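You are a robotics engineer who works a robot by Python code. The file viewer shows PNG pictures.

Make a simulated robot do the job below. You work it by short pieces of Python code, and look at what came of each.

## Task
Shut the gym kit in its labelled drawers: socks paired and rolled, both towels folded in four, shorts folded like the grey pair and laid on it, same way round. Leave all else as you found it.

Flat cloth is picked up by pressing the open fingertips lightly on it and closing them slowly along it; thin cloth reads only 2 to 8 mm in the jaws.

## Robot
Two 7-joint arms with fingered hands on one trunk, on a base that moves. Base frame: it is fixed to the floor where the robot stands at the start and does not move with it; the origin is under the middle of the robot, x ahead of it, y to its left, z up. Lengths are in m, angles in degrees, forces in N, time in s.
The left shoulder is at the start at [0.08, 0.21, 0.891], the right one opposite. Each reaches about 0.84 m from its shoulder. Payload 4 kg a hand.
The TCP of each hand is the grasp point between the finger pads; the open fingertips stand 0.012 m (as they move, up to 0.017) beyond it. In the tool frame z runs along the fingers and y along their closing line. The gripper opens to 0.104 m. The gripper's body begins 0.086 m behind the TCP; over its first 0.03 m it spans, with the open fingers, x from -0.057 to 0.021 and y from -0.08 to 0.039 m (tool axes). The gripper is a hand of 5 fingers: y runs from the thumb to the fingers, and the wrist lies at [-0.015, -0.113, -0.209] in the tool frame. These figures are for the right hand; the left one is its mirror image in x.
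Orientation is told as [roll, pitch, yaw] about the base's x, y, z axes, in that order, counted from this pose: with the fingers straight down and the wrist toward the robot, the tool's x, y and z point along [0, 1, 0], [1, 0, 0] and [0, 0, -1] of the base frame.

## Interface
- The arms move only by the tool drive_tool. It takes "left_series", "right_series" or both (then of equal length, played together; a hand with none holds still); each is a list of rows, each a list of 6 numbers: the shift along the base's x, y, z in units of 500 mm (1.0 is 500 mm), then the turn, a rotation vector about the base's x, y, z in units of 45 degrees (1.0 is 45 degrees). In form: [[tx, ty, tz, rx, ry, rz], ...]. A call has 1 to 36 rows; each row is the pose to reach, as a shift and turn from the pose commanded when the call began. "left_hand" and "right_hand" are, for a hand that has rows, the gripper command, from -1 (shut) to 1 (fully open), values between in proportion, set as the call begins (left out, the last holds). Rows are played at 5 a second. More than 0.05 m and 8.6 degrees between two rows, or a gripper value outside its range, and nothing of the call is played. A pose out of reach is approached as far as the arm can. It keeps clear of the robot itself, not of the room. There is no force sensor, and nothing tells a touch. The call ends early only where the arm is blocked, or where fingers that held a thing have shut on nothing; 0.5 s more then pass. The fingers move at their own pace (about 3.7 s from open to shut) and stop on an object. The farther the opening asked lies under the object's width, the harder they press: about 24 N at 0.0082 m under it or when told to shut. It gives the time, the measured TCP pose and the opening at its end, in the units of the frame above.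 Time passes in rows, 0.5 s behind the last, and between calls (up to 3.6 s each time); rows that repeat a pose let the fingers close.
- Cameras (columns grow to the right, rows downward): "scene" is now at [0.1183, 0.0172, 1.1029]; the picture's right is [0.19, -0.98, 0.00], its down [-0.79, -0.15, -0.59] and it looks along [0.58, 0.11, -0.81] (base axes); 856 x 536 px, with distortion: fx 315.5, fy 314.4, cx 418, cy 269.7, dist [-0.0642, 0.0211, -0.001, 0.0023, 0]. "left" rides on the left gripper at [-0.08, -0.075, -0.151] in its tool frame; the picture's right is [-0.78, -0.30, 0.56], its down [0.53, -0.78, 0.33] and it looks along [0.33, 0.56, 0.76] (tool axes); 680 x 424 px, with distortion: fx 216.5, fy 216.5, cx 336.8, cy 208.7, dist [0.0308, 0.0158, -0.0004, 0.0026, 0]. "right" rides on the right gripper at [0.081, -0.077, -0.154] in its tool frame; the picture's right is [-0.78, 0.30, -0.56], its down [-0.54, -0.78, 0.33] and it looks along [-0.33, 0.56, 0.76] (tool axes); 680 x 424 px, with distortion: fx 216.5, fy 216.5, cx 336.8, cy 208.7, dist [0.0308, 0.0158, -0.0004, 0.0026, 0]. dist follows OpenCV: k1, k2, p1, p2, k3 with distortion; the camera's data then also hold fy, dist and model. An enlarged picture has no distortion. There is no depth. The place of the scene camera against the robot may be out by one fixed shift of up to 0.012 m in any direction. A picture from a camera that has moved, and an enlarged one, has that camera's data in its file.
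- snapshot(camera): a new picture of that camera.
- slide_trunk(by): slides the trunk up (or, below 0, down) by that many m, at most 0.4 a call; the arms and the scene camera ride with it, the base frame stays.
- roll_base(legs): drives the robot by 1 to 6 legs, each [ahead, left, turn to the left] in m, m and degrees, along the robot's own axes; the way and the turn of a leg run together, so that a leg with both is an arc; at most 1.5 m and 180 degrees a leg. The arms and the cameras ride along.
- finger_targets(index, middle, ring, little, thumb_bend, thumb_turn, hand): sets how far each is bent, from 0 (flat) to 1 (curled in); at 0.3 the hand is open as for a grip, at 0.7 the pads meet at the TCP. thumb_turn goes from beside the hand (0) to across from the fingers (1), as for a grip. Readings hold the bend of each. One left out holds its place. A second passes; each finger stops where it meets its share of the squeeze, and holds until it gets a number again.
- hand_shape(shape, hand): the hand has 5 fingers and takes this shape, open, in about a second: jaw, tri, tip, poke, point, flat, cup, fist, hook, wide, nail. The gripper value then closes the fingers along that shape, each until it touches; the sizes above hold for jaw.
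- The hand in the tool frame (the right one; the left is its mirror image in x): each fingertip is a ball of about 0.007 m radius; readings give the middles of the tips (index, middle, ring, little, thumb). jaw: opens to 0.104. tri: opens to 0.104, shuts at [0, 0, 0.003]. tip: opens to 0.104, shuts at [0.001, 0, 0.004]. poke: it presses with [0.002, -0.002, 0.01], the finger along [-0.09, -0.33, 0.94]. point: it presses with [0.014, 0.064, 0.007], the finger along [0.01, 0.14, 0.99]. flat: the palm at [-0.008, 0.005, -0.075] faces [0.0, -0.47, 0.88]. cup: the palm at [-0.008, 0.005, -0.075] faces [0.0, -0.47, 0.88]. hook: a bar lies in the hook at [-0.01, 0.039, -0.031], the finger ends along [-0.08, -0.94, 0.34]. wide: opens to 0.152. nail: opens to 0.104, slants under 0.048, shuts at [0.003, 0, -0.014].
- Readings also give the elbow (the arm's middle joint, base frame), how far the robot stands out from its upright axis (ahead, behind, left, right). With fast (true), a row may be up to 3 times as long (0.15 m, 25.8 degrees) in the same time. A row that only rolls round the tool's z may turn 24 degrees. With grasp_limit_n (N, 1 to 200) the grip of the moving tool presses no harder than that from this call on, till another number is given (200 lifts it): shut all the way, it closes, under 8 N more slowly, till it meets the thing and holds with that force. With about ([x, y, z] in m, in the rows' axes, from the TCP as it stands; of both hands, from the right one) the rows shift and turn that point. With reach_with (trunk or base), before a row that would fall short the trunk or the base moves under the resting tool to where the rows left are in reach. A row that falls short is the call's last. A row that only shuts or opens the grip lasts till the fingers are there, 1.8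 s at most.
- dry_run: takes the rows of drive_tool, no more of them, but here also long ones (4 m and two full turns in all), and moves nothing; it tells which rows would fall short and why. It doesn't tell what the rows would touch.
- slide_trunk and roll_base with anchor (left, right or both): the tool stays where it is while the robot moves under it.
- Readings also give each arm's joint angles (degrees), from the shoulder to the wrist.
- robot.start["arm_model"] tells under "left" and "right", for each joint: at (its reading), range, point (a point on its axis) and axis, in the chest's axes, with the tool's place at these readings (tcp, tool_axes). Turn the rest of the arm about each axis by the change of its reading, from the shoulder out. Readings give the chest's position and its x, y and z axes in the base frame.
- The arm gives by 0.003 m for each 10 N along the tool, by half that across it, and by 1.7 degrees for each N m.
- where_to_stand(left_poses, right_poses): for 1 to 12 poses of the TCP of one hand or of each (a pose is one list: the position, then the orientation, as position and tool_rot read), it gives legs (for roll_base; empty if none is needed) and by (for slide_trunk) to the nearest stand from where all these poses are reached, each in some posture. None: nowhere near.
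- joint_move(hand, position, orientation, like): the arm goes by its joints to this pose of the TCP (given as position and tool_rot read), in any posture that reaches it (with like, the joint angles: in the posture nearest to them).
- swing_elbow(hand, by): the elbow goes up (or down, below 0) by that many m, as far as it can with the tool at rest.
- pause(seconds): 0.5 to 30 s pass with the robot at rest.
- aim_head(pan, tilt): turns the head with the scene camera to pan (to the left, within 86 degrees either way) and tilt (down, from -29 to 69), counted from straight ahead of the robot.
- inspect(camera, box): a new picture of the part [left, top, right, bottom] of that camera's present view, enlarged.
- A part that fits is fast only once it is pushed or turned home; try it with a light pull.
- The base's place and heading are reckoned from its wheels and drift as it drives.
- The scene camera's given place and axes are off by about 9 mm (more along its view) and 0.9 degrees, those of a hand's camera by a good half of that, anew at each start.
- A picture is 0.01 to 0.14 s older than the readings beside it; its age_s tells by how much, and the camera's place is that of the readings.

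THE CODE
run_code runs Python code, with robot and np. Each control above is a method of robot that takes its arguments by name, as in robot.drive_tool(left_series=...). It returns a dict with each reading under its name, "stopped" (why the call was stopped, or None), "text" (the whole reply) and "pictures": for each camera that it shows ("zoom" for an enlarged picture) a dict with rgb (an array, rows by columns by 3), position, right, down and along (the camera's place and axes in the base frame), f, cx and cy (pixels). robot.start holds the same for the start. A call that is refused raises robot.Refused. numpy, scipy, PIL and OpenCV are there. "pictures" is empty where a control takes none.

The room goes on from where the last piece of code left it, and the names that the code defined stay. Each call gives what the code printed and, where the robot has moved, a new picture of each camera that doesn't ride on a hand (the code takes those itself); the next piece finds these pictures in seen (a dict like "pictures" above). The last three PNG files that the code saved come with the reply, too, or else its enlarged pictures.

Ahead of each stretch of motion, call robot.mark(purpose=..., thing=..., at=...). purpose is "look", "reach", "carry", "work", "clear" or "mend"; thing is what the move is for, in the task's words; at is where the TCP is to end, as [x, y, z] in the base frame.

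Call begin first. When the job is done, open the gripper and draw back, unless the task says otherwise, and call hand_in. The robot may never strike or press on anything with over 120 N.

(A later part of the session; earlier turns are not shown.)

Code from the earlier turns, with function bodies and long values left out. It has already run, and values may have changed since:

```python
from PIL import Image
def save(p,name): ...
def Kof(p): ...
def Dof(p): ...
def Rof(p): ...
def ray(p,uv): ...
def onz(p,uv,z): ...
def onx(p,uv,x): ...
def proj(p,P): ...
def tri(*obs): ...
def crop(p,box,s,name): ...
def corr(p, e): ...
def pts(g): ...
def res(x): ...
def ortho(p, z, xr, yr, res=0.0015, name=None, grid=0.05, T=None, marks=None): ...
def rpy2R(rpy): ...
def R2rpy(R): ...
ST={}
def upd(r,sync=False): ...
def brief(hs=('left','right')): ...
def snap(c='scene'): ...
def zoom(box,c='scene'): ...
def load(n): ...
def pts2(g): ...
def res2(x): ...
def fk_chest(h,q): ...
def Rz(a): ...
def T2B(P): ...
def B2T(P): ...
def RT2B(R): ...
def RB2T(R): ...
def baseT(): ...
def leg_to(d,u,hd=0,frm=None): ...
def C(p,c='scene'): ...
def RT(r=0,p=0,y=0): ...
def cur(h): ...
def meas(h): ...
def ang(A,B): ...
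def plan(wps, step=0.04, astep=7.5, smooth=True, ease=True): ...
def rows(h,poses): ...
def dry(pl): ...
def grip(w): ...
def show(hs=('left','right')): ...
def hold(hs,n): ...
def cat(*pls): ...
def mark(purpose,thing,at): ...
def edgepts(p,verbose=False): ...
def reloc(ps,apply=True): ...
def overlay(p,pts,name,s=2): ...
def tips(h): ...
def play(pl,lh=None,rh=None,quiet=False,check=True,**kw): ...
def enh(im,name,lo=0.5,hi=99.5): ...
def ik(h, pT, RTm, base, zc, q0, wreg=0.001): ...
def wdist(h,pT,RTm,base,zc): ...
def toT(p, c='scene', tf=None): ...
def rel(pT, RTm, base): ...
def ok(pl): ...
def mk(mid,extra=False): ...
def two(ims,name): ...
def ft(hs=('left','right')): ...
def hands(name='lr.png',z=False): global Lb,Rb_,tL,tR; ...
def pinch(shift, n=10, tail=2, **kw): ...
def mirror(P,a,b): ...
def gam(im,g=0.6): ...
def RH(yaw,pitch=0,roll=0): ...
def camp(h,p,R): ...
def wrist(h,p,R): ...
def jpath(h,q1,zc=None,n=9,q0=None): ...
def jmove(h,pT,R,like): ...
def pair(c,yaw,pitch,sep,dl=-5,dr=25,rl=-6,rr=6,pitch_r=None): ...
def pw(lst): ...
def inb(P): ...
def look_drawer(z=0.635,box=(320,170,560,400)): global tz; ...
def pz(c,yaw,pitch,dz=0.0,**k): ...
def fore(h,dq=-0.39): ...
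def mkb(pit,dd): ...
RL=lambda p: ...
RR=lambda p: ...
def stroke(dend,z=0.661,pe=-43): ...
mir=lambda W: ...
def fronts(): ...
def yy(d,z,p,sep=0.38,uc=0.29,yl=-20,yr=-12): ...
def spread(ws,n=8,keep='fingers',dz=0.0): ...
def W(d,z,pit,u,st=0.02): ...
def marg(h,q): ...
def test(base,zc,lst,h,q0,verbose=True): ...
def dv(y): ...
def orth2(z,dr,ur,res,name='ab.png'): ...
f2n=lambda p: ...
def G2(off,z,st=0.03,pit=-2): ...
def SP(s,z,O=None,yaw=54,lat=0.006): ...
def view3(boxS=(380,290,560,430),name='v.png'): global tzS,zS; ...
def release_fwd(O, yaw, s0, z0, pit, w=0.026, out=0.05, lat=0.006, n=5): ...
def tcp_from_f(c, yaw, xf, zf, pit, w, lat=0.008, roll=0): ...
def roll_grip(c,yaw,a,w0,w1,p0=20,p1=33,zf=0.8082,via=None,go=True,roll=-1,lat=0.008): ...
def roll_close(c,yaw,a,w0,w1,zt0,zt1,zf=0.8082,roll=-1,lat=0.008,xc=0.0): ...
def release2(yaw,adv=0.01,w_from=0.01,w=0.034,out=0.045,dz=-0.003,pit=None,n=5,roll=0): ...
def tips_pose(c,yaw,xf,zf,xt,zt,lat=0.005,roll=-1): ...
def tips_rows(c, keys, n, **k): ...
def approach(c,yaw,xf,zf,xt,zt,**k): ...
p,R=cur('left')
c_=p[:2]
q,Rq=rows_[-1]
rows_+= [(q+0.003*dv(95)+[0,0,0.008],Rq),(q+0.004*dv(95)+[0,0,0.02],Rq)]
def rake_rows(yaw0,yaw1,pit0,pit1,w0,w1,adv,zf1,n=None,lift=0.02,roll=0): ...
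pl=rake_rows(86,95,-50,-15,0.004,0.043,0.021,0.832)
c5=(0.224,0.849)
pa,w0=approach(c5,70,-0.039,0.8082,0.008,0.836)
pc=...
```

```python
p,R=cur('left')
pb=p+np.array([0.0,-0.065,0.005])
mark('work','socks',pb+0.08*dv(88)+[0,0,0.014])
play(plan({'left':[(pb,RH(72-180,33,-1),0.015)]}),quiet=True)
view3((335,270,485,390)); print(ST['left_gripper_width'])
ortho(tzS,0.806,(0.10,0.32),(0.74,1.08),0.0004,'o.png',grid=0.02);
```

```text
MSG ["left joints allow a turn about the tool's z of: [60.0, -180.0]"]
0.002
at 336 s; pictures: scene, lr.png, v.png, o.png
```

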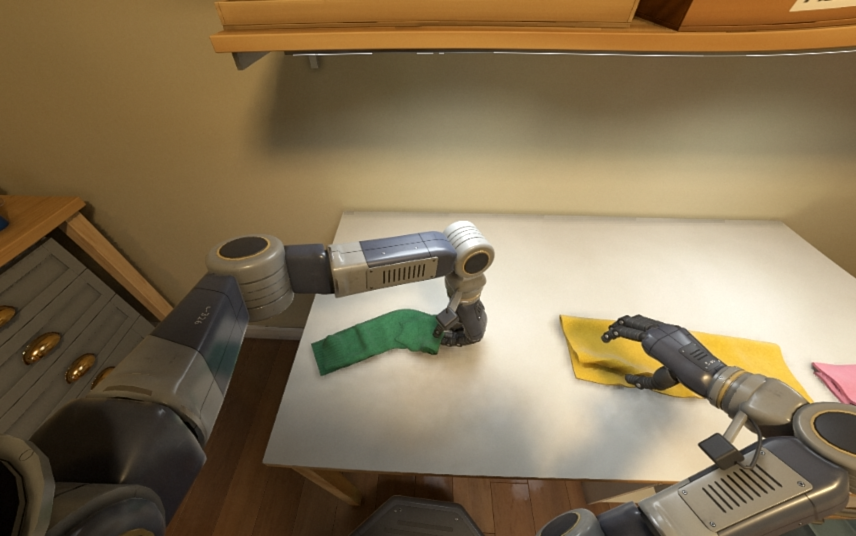

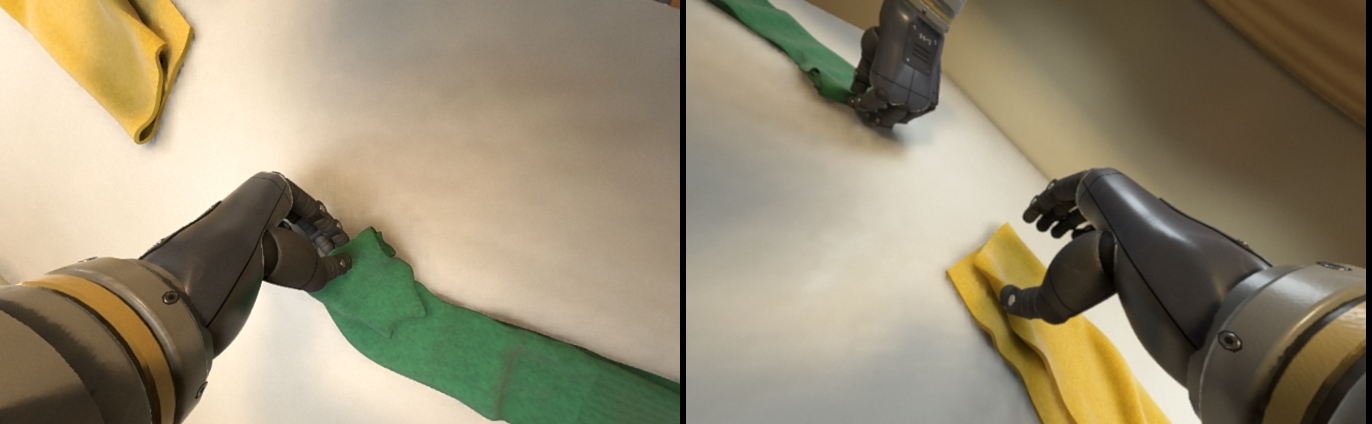

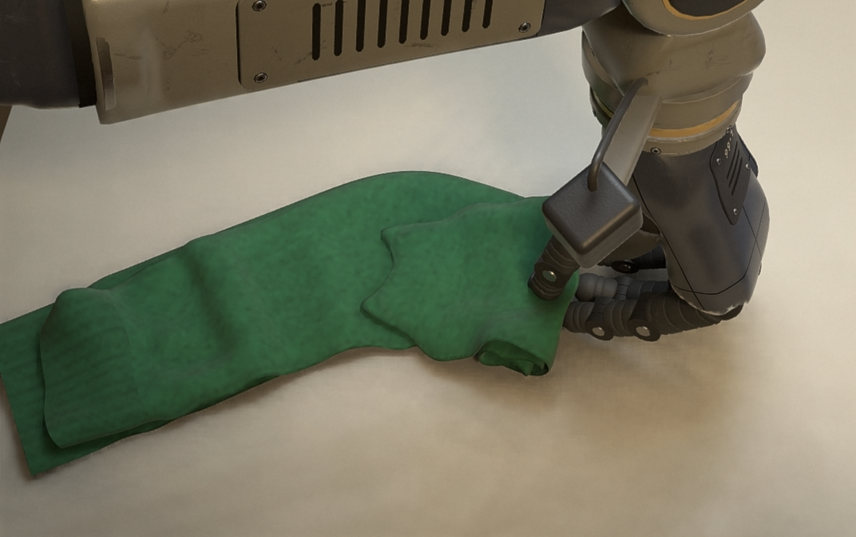

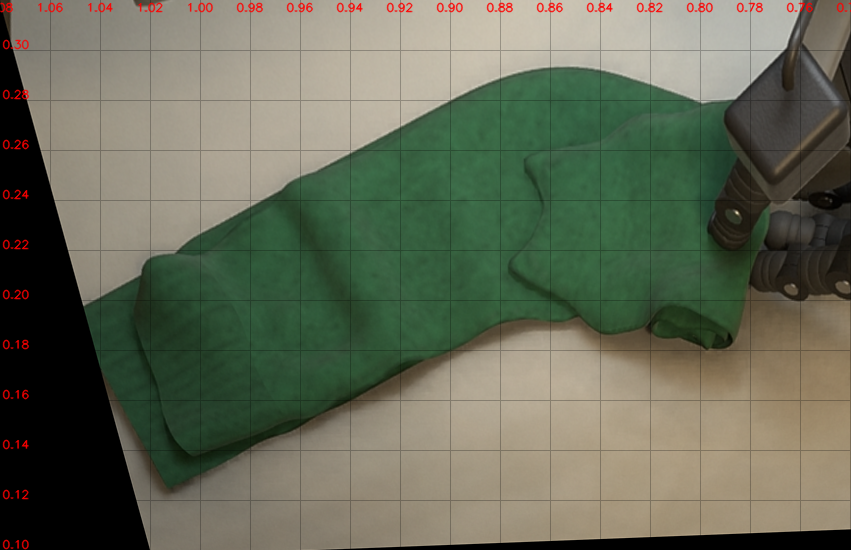

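```python
p,R=cur('left')
pl=plan({'left':[([0.221,0.81,0.843],RH(82-180,-4,-1),0.01),([0.227,0.864,0.838],RH(97-180,-50,0),0.01)]})
print(ok(pl)); play(pl); ft(['left'])
view3((335,270,485,390)); two([zoom([290,190,430,300],'left')['rgb'][:423],zoom([80,10,220,120],'right')['rgb'][:423]],'lr.png')
```

```text
13 rows: every row is in reach
MSG ["left joints allow a turn about the tool's z of: [100.0, -130.0]"]
left t 340.1 T [0.2269 0.8641 0.8375] [  0.1 -50.1 -83.3] err mm [-0.1  0.1 -0.5] w 0.002 q [57.0, 31.2, -69.4, 68.7, 118.6, -74.4, -97.8] elbowT [-0.082  1.152  0.91 ] chest z 1.1708
left tips [[0.222, 0.8564, 0.8399], [0.2388, 0.8573, 0.8415], [0.2553, 0.8662, 0.8381], [0.2682, 0.8764, 0.8481], [0.227, 0.8703, 0.8252]] bend [0.7, 0.69, 0.71, 0.71, 0.68, 1.0]
at 340 s; pictures: scene, v.png, lr.png
```

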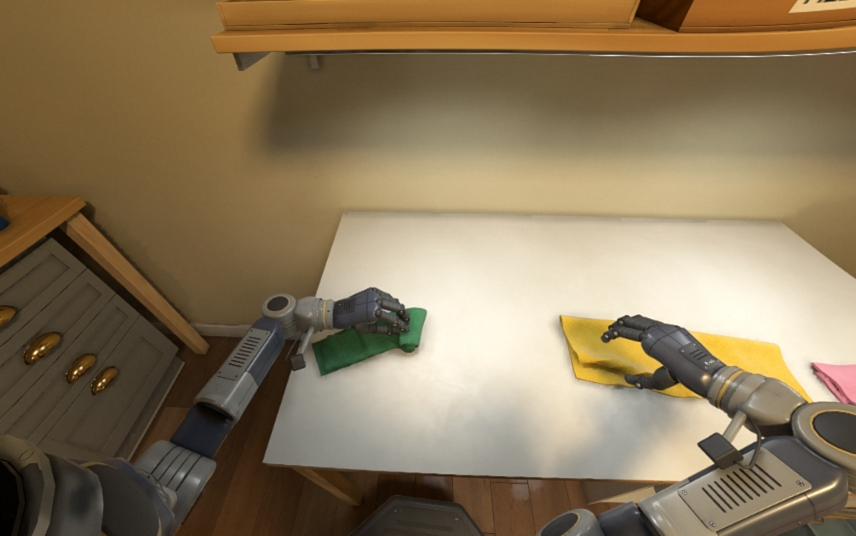

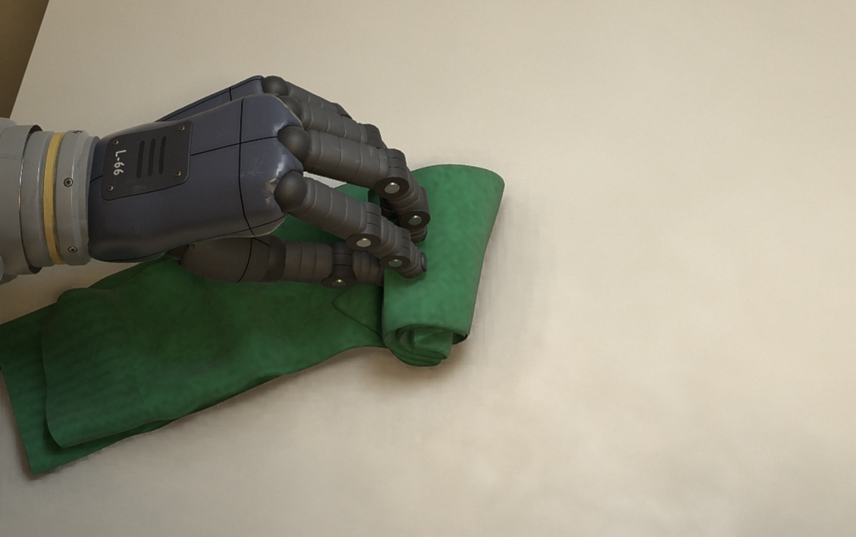

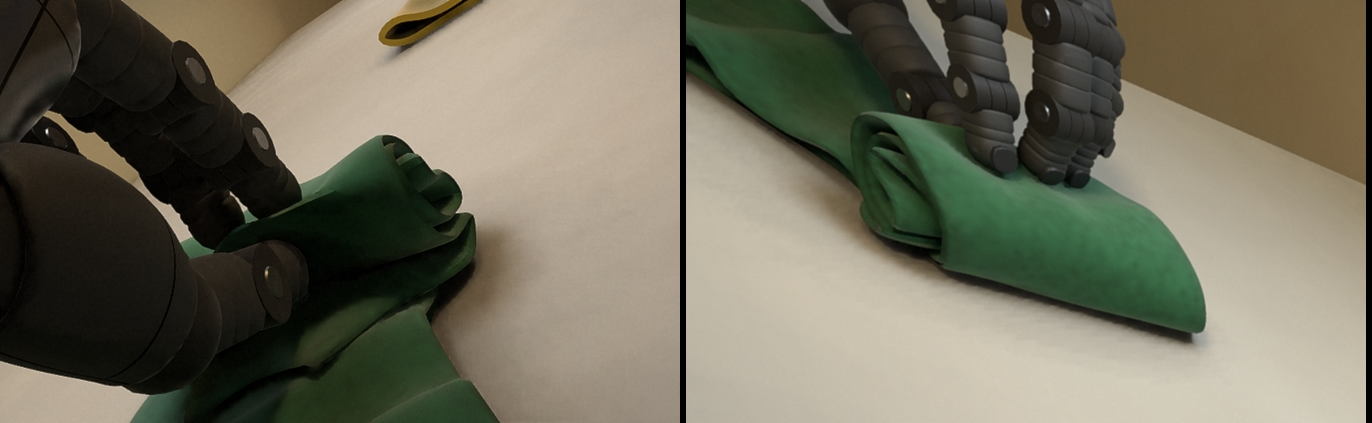

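```python
p,R=cur('left')
play(plan({'left':[(p+0.014*dv(100)+[0,0,-0.002],RH(102-180,-50,0),0.007)]}),quiet=True)
pl=rake_rows(102,106,-50,-22,0.002,0.032,0.006,0.835); play(pl,lh=0.034,quiet=True); ft(['left'])
view3((315,270,465,390))
ortho(tzS,0.812,(0.10,0.32),(0.78,1.08),0.0003,'o.png',grid=0.02);
```

```text
MSG ["left joints allow a turn about the tool's z of: [110.0, -60.0]"]
finger z0 0.8396 thumb z [0.8246 0.8219 0.8199 0.8187 0.8183 0.8187]
MSG ["left joints allow a turn about the tool's z of: [150.0, -140.0]"]
left tips [[0.2178, 0.8764, 0.8553], [0.2349, 0.8812, 0.8557], [0.2508, 0.8868, 0.8596], [0.2642, 0.8947, 0.8712], [0.2114, 0.9227, 0.8379]] bend [0.57, 0.57, 0.57, 0.57, 0.58, 1.0]
at 344 s; pictures: scene, lr.png, v.png, o.png
```

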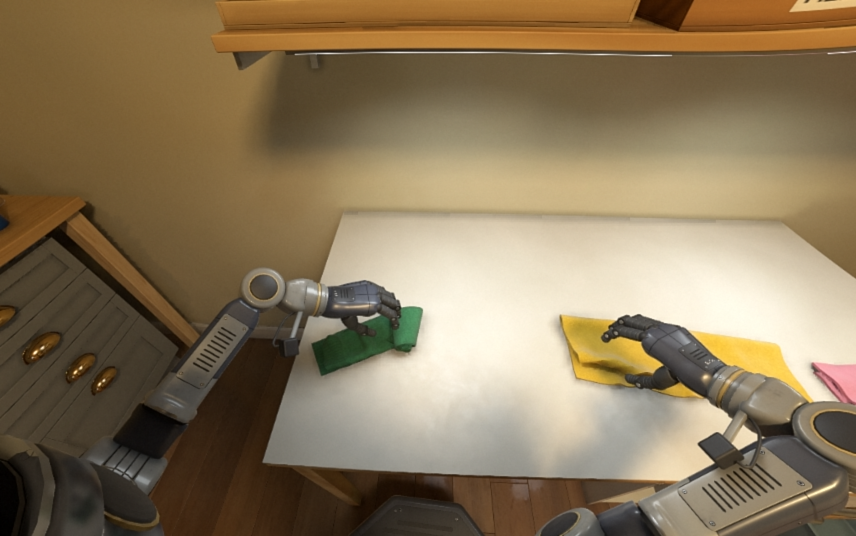

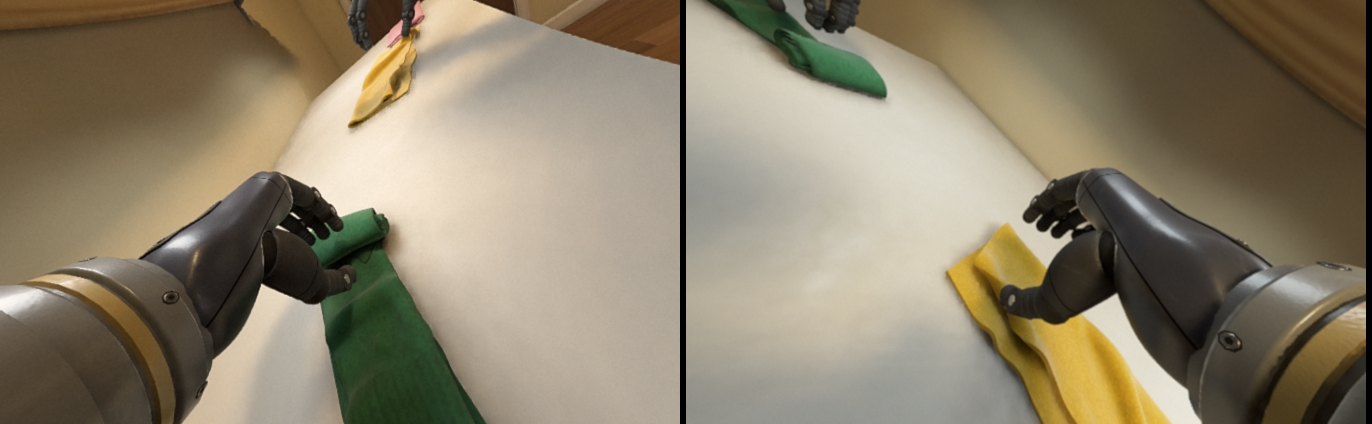

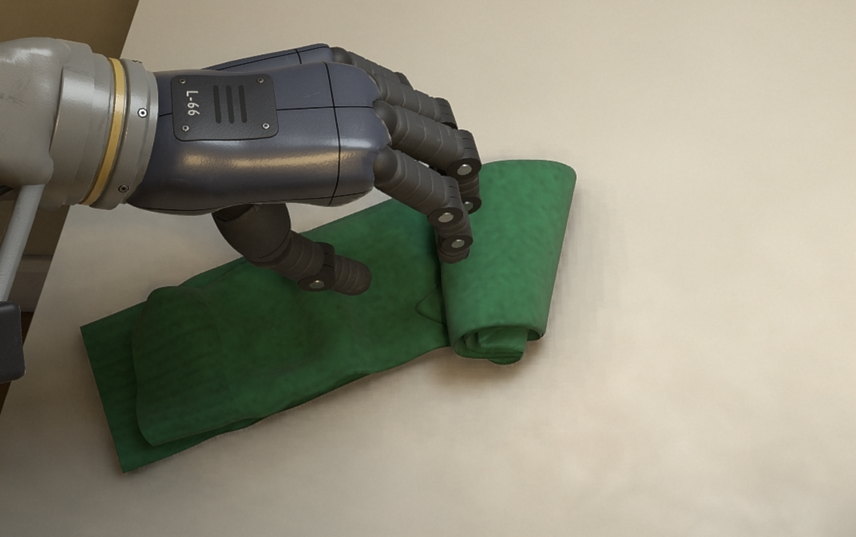

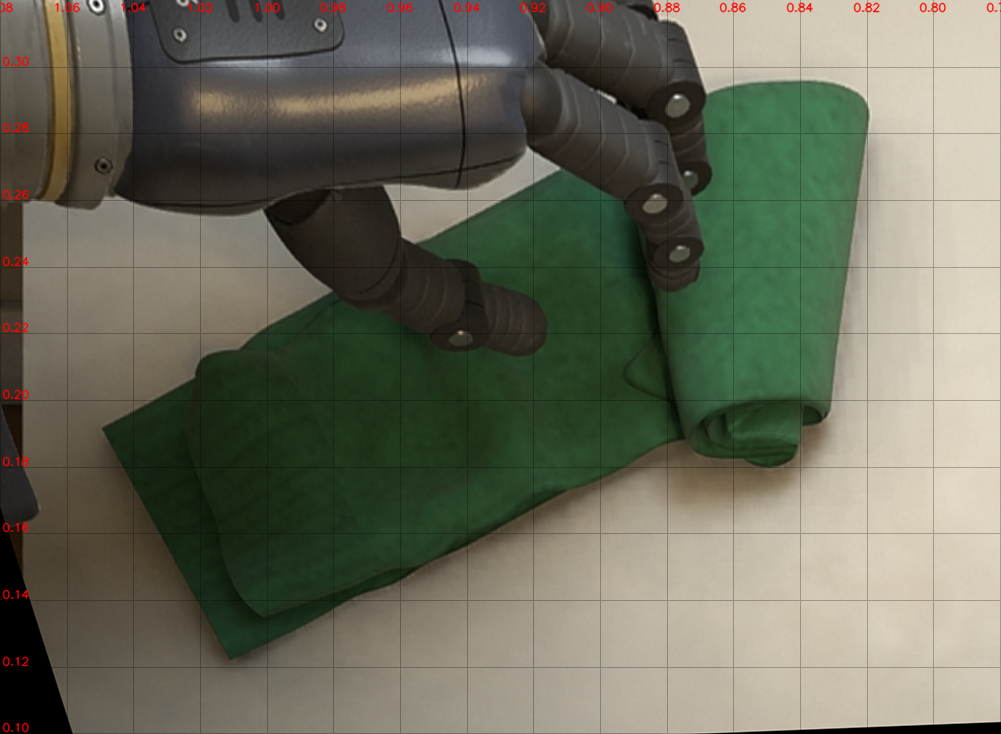

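```python
c6=(0.238,0.855)
pa,w0=approach(c6,85,-0.043,0.8082,0.006,0.846)
pc={'left':tips_rows(c6,[(0,85,-0.043,0.8082,0.006,0.846),(0.35,85,-0.038,0.8082,0.005,0.830),(1,85,-0.016,0.809,0.004,0.828)],8)}
pc['left'].append(pc['left'][-1])
print(w0,ok(cat(pa,pc)),[round(float(ang(a[1],b[1])),1) for a,b in zip([pa['left'][-1]]+pc['left'][:-1],pc['left'])])
mark('reach','socks',pc['left'][-1][0])
play(pa,lh=w0,quiet=True); ft(['left']); Image.fromarray(zoom([335,270,485,390])['rgb']).save('v0.png')
play(pc,lh=0.012); ft(['left']); view3((315,270,465,390))
```

```text
0.04788570109484093 22 rows: every row is in reach [3.2, 3.9, 3.3, 2.1, 2.5, 3.1, 3.8, 4.9, 0.0]
MSG ["left joints allow a turn about the tool's z of: [60.0, -170.0]"]
left tips [[0.2228, 0.8133, 0.8082], [0.2411, 0.8108, 0.8085], [0.2571, 0.8082, 0.8112], [0.2711, 0.798, 0.8193], [0.234, 0.8613, 0.8481]] bend [0.51, 0.51, 0.52, 0.52, 0.53, 1.0]
MSG ["left joints allow a turn about the tool's z of: [60.0, -160.0]"]
left t 349.6 T [0.2325 0.8465 0.8218] [ -0.9  43.3 -95. ] err mm [ 0.1 -0.2  0.4] w 0.0081 q [7.8, 74.6, -92.5, 66.8, 74.0, -87.5, -29.9] elbowT [0.131 1.061 1.092] chest z 1.1702
left tips [[0.2254, 0.8422, 0.8118], [0.2433, 0.8401, 0.8114], [0.2597, 0.8402, 0.8176], [0.2741, 0.8291, 0.8251], [0.2328, 0.8582, 0.8285]] bend [0.68, 0.67, 0.71, 0.7, 0.66, 1.0]
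at 350 s; pictures: scene, v0.png, lr.png, v.png
```

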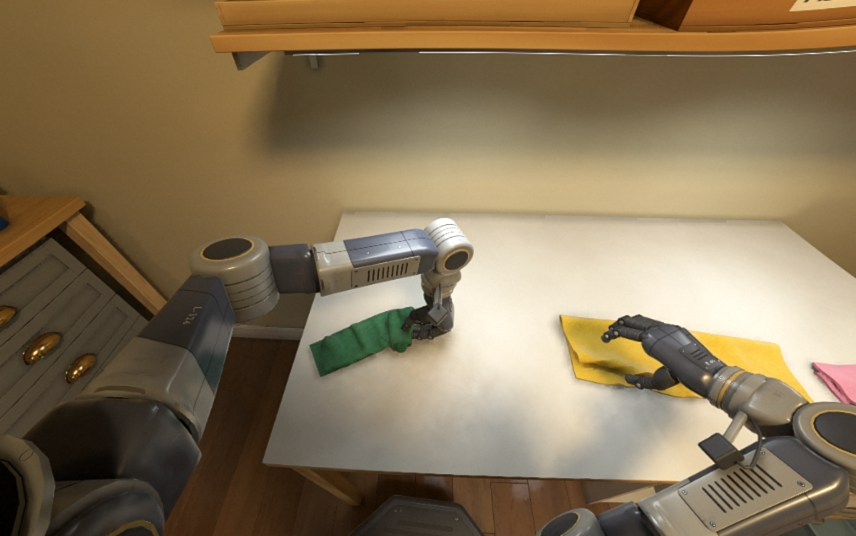

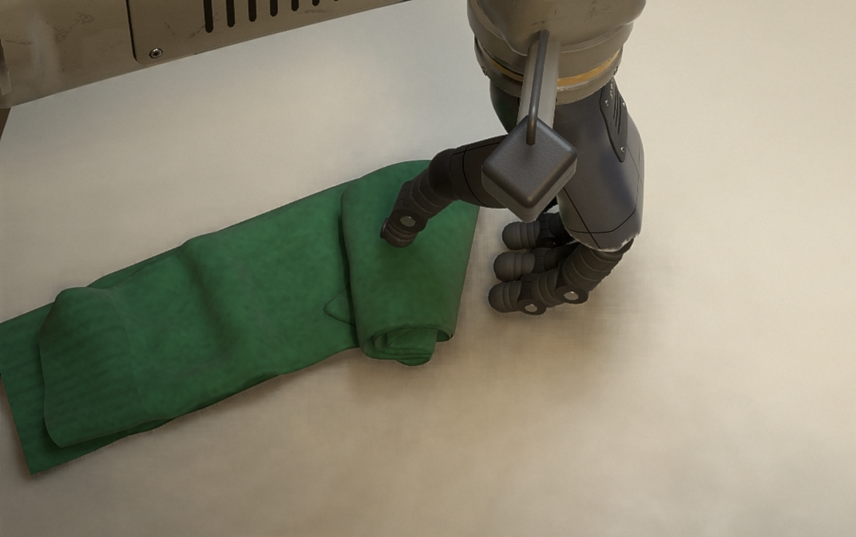

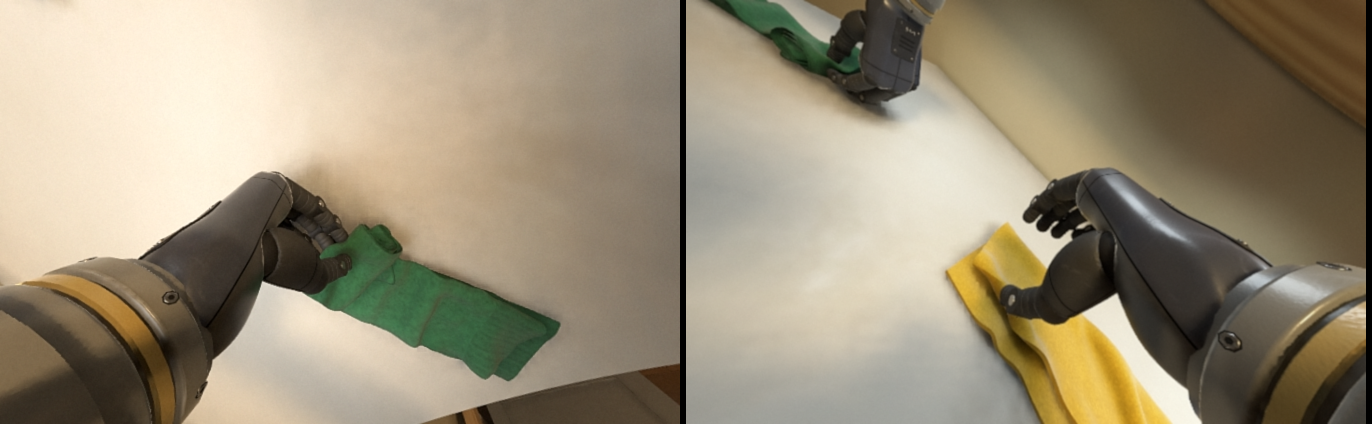

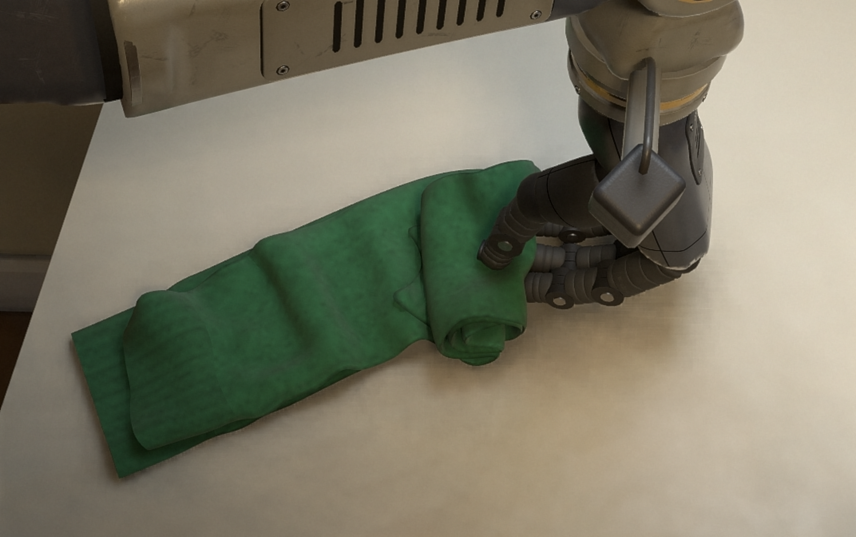

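```python
mark('work','socks',[0.205,0.945,0.84])
pl=plan({'left':[([0.228,0.878,0.848],RH(98-180,-2,-1),0.01),([0.211,0.928,0.845],RH(111-180,-44,0),0.01),([0.204,0.944,0.841],RH(115-180,-50,0),0.008)]})
print(ok(pl)); play(pl); ft(['left'])
view3((300,270,450,390)); two([zoom([290,190,430,300],'left')['rgb'][:423],zoom([40,0,180,110],'right')['rgb'][:423]],'lr.png')
```

```text
16 rows: every row is in reach
MSG ["left joints allow a turn about the tool's z of: [120.0, -10.0]"]
left t 353.2 T [0.2039 0.9447 0.8405] [  0.2 -50.2 -65.1] err mm [-0.1  0.7 -0.5] w 0.0078 q [96.2, 19.9, -84.7, 84.4, 107.9, -74.1, -93.0] elbowT [-0.18   1.121  0.887] chest z 1.1699
left tips [[0.202, 0.9331, 0.8459], [0.2177, 0.9393, 0.8474], [0.2308, 0.953, 0.8445], [0.2407, 0.967, 0.8544], [0.2008, 0.9499, 0.8284]] bend [0.68, 0.67, 0.71, 0.7, 0.66, 1.0]
at 353 s; pictures: scene, v.png, lr.png
```

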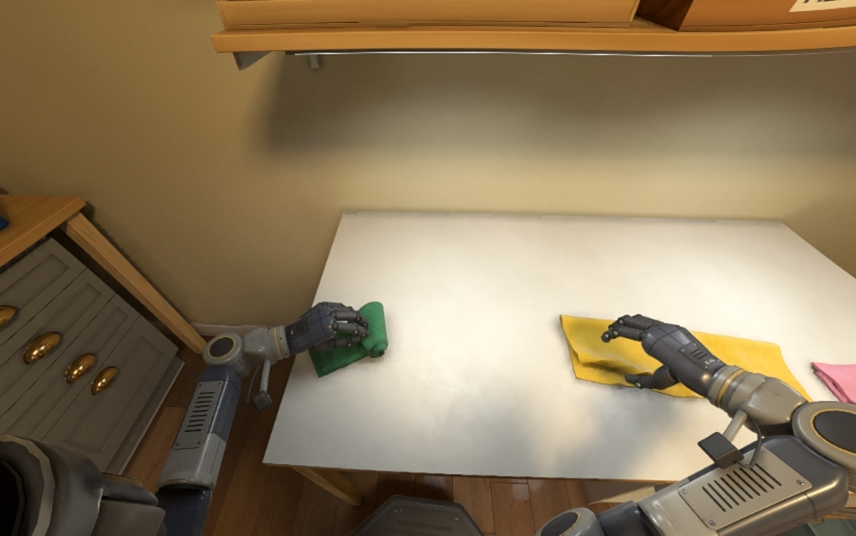

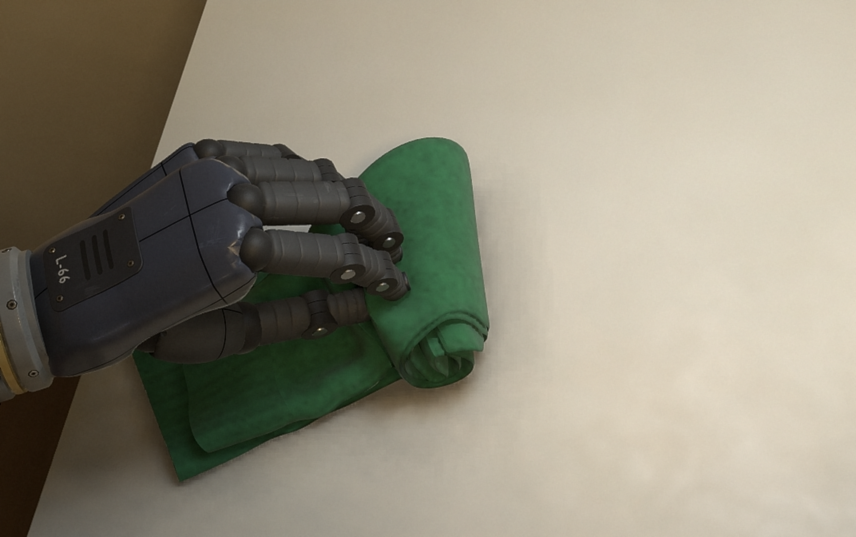

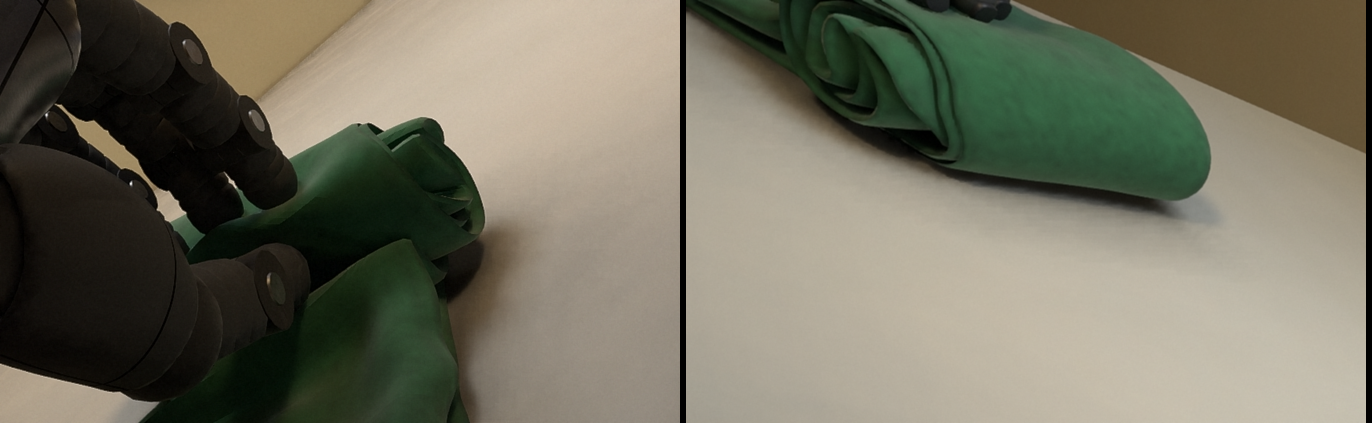

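```python
p,R=cur('left')
play(plan({'left':[(p+0.012*dv(116)+[0,0,-0.002],RH(115-180,-49,0),0.007)]}),quiet=True)
pl=rake_rows(115,115,-49,-25,0.008,0.036,0.007,0.841); play(pl,lh=0.038,quiet=True); ft(['left'])
view3((290,275,440,395))
ortho(tzS,0.815,(0.09,0.31),(0.86,1.10),0.0003,'o.png',grid=0.02); print(ST['left_joint angles'])
```

```text
MSG ["left joints allow a turn about the tool's z of: [120.0, -140.0]"]
finger z0 0.8447 thumb z [0.8259 0.8236 0.822  0.8209 0.8205 0.8208]
MSG ["left joints allow a turn about the tool's z of: [150.0, -140.0]"]
left tips [[0.1934, 0.9526, 0.861], [0.209, 0.9606, 0.8613], [0.2234, 0.9694, 0.8645], [0.234, 0.9777, 0.8783], [0.1784, 0.9998, 0.8396]] bend [0.55, 0.56, 0.56, 0.55, 0.57, 1.0]
[91.9, 35.6, -86.4, 100.3, 91.0, -69.5, -65.2]
at 357 s; pictures: scene, lr.png, v.png, o.png
```

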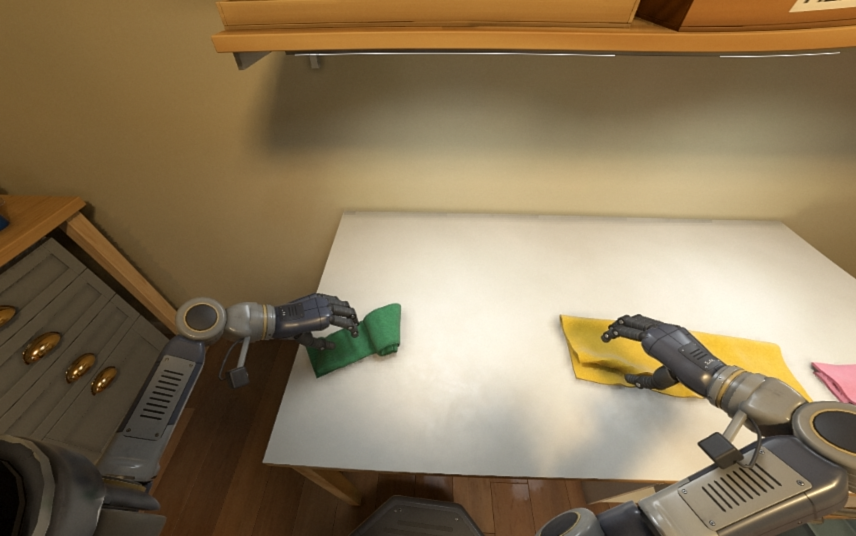

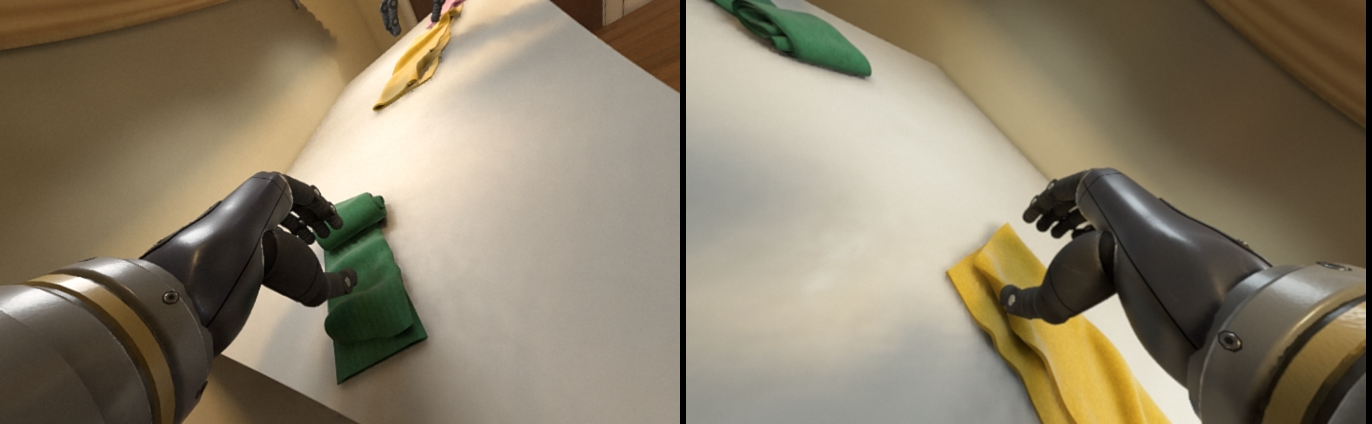

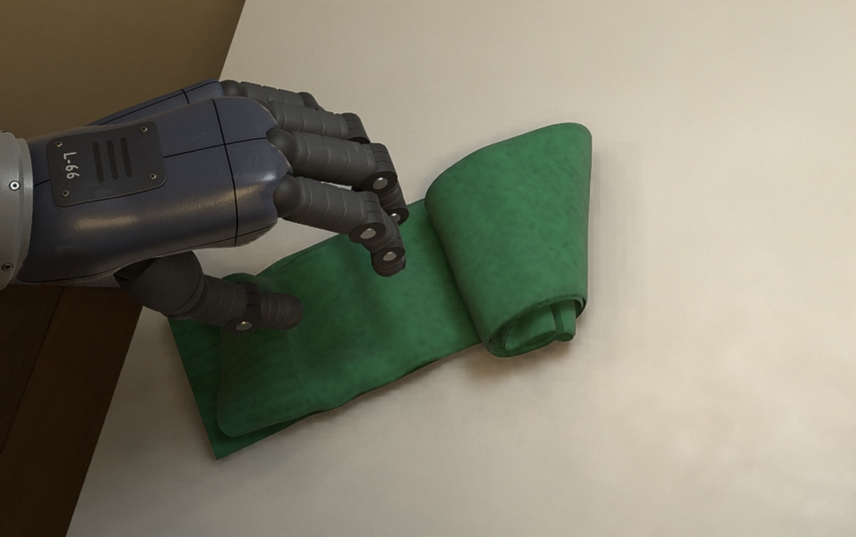

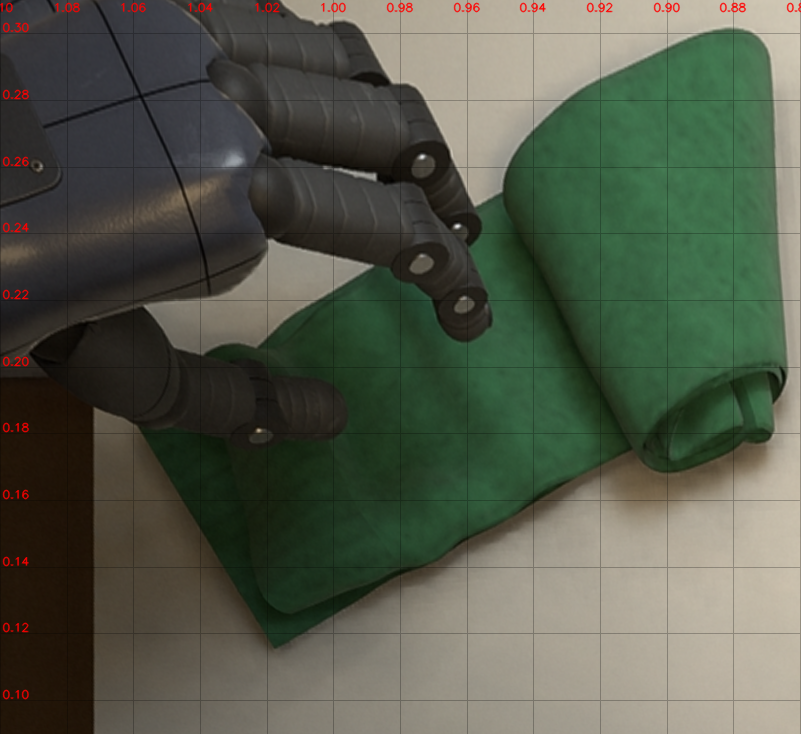

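```python
c7=(0.227,0.897)
pa,w0=approach(c7,100,-0.045,0.8082,0.006,0.852,lat=0.0)
pc={'left':tips_rows(c7,[(0,100,-0.045,0.8082,0.006,0.852),(0.35,100,-0.040,0.8082,0.006,0.834),(1,100,-0.017,0.809,0.005,0.830)],8,lat=0.0)}
pc['left'].append(pc['left'][-1])
print(w0,ok(cat(pa,pc)),[round(float(ang(a[1],b[1])),1) for a,b in zip([pa['left'][-1]]+pc['left'][:-1],pc['left'])])
mark('reach','socks',pc['left'][-1][0])
play(pa,lh=w0,quiet=True); ft(['left'])
play(pc,lh=0.014); ft(['left'])
p,R=cur('left'); pb=p-0.095*dv(108)+[0,0,0.004]
mark('work','socks',pb+0.11*dv(112)+[0,0,0.018])
play(plan({'left':[(pb,RH(104-180,38,-1),0.02)]}),quiet=True)
view3((335,260,485,380))
ortho(tzS,0.81,(0.12,0.36),(0.74,1.02),0.0003,'o.png',grid=0.02); print(cur('left')[0])
```

```text
0.05322678037806061 22 rows: every row is in reach [3.4, 4.1, 3.5, 1.8, 2.2, 2.6, 3.3, 4.2, 0.0]
MSG ["left joints allow a turn about the tool's z of: [60.0, -150.0]"]
left tips [[0.2283, 0.8521, 0.8084], [0.2452, 0.8552, 0.8071], [0.2623, 0.8556, 0.8103], [0.2783, 0.8482, 0.8179], [0.2254, 0.9023, 0.852]] bend [0.49, 0.5, 0.5, 0.5, 0.5, 1.0]
MSG ["left joints allow a turn about the tool's z of: [60.0, -150.0]"]
left t 362.2 T [0.2279 0.8886 0.8232] [ -1.   43.7 -80. ] err mm [-0.7  0.2  0.8] w 0.0082 q [15.4, 72.9, -90.9, 70.2, 72.5, -89.9, -19.6] elbowT [0.12  1.098 1.083] chest z 1.1703
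left tips [[0.2227, 0.8828, 0.8129], [0.2393, 0.8863, 0.8129], [0.2562, 0.8903, 0.8198], [0.2722, 0.883, 0.8269], [0.2268, 0.899, 0.8288]] bend [0.68, 0.68, 0.7, 0.71, 0.67, 1.0]
MSG ["left joints allow a turn about the tool's z of: [40.0, -130.0]"]
[0.2579 0.798  0.8264]
at 364 s; pictures: scene, lr.png, v.png, o.png
```

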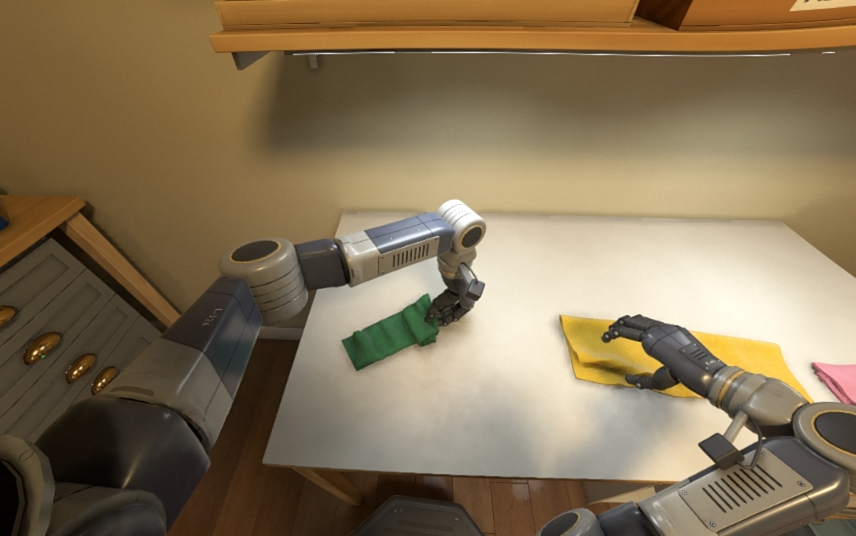

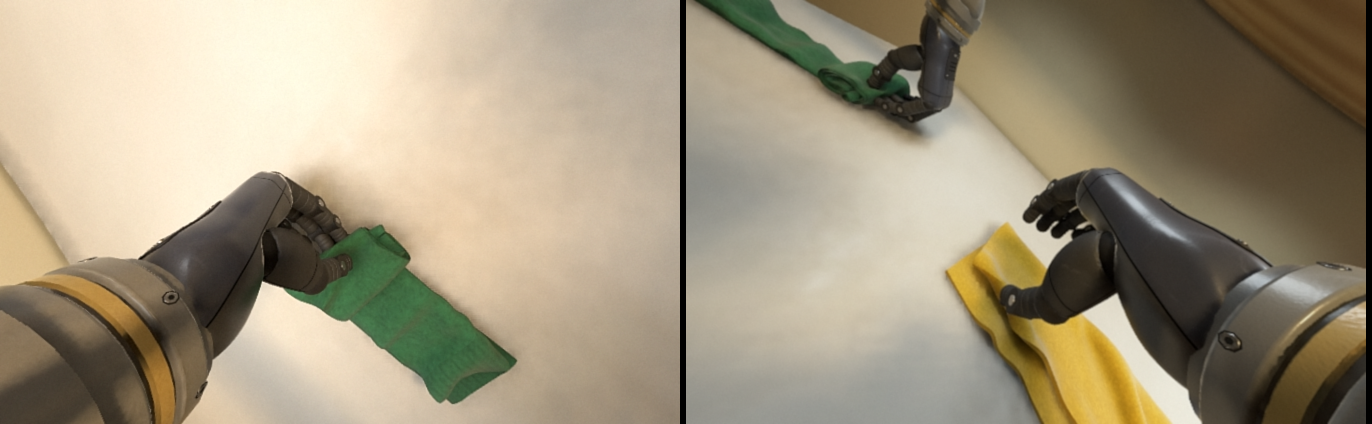

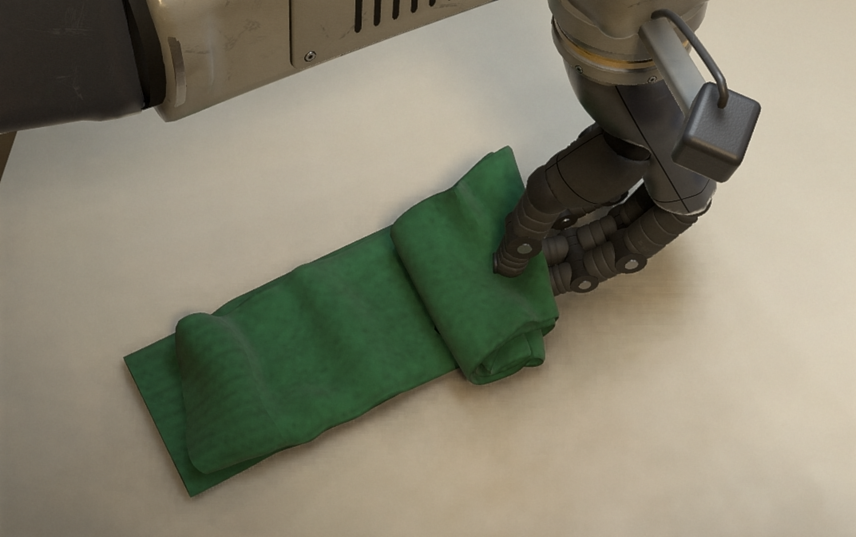

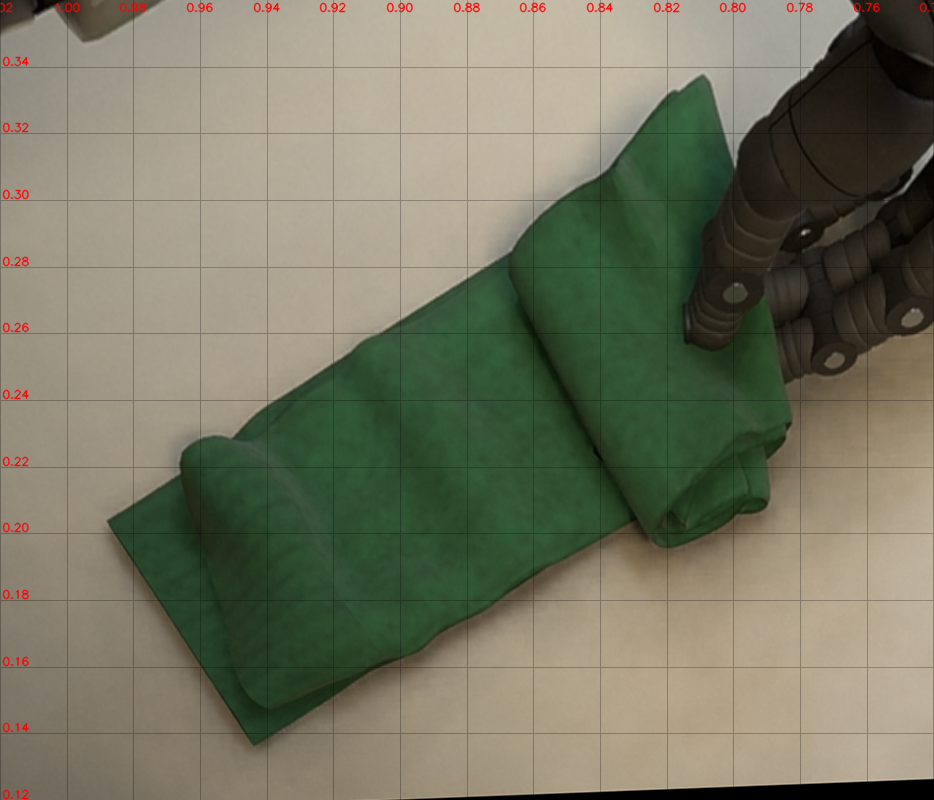

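```python
p,R=cur('left')
pl=plan({'left':[(p+0.04*dv(118)+[0,0,0.028],RH(113-180,-4,-1),0.012),(p+0.10*dv(119)+[0,0,0.024],RH(123-180,-44,0),0.012),(p+0.122*dv(119)+[0,0,0.016],RH(125-180,-50,0),0.009)]})
print(ok(pl)); play(pl); ft(['left'])
view3((310,270,460,390)); two([zoom([290,190,430,300],'left')['rgb'][:423],zoom([40,0,180,110],'right')['rgb'][:423]],'lr.png')
```

```text
15 rows: every row is in reach
MSG ["left joints allow a turn about the tool's z of: [270.0, -20.0]"]
left t 367.5 T [0.1983 0.9055 0.8424] [  0.1 -50.  -55. ] err mm [-0.5  0.7  0. ] w 0.0078 q [106.9, 33.1, -117.7, 95.8, 126.0, -41.6, -101.5] elbowT [-0.212  1.184  0.924] chest z 1.17
left tips [[0.1982, 0.8945, 0.8481], [0.2129, 0.9037, 0.8475], [0.2236, 0.9192, 0.8461], [0.2293, 0.9343, 0.8549], [0.1946, 0.9093, 0.8305]] bend [0.68, 0.68, 0.71, 0.71, 0.66, 1.0]
at 368 s; pictures: scene, v.png, lr.png
```

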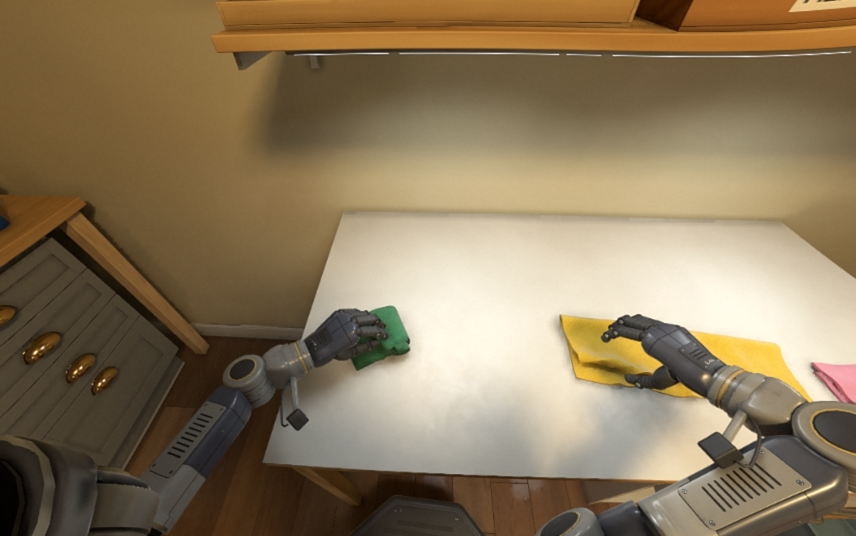

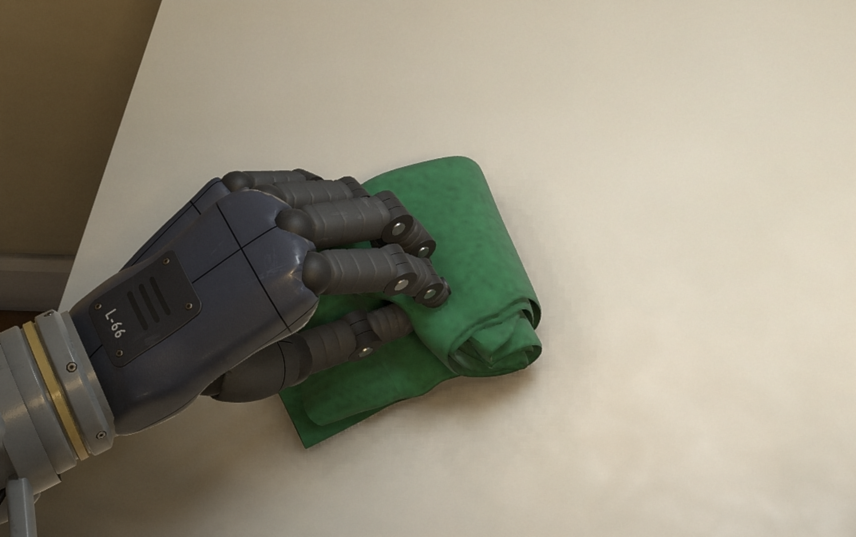

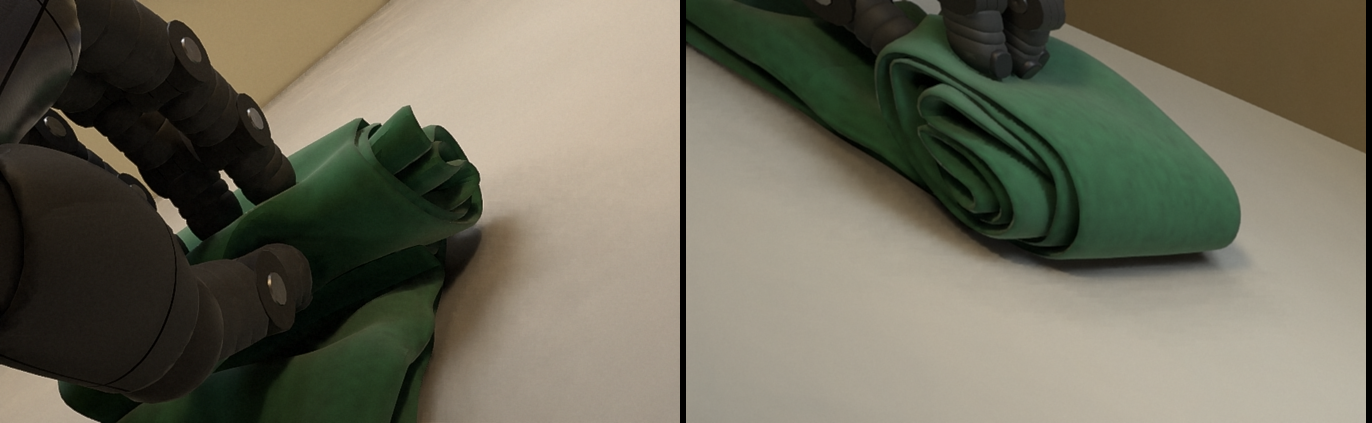

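```python
pl=rake_rows(125,121,-50,-26,0.008,0.036,0.012,0.842); print(ok(pl)); play(pl,lh=0.038,quiet=True); ft(['left'])
view3((310,270,460,390))
ortho(tzS,0.815,(0.11,0.33),(0.78,1.02),0.0003,'o.png',grid=0.02); print(ST['left_joint angles'])
```

```text
finger z0 0.8482 thumb z [0.8287 0.8259 0.8237 0.8222 0.8212 0.821 ]
8 rows: every row is in reach
MSG ["left joints allow a turn about the tool's z of: [180.0, -50.0]"]
left tips [[0.1907, 0.9062, 0.8627], [0.2053, 0.9151, 0.8634], [0.2196, 0.9251, 0.8674], [0.2304, 0.9358, 0.8779], [0.1707, 0.9507, 0.8403]] bend [0.55, 0.55, 0.55, 0.55, 0.56, 1.0]
[82.7, 68.5, -116.8, 108.3, 117.8, -21.4, -65.4]
at 370 s; pictures: scene, lr.png, v.png, o.png
```

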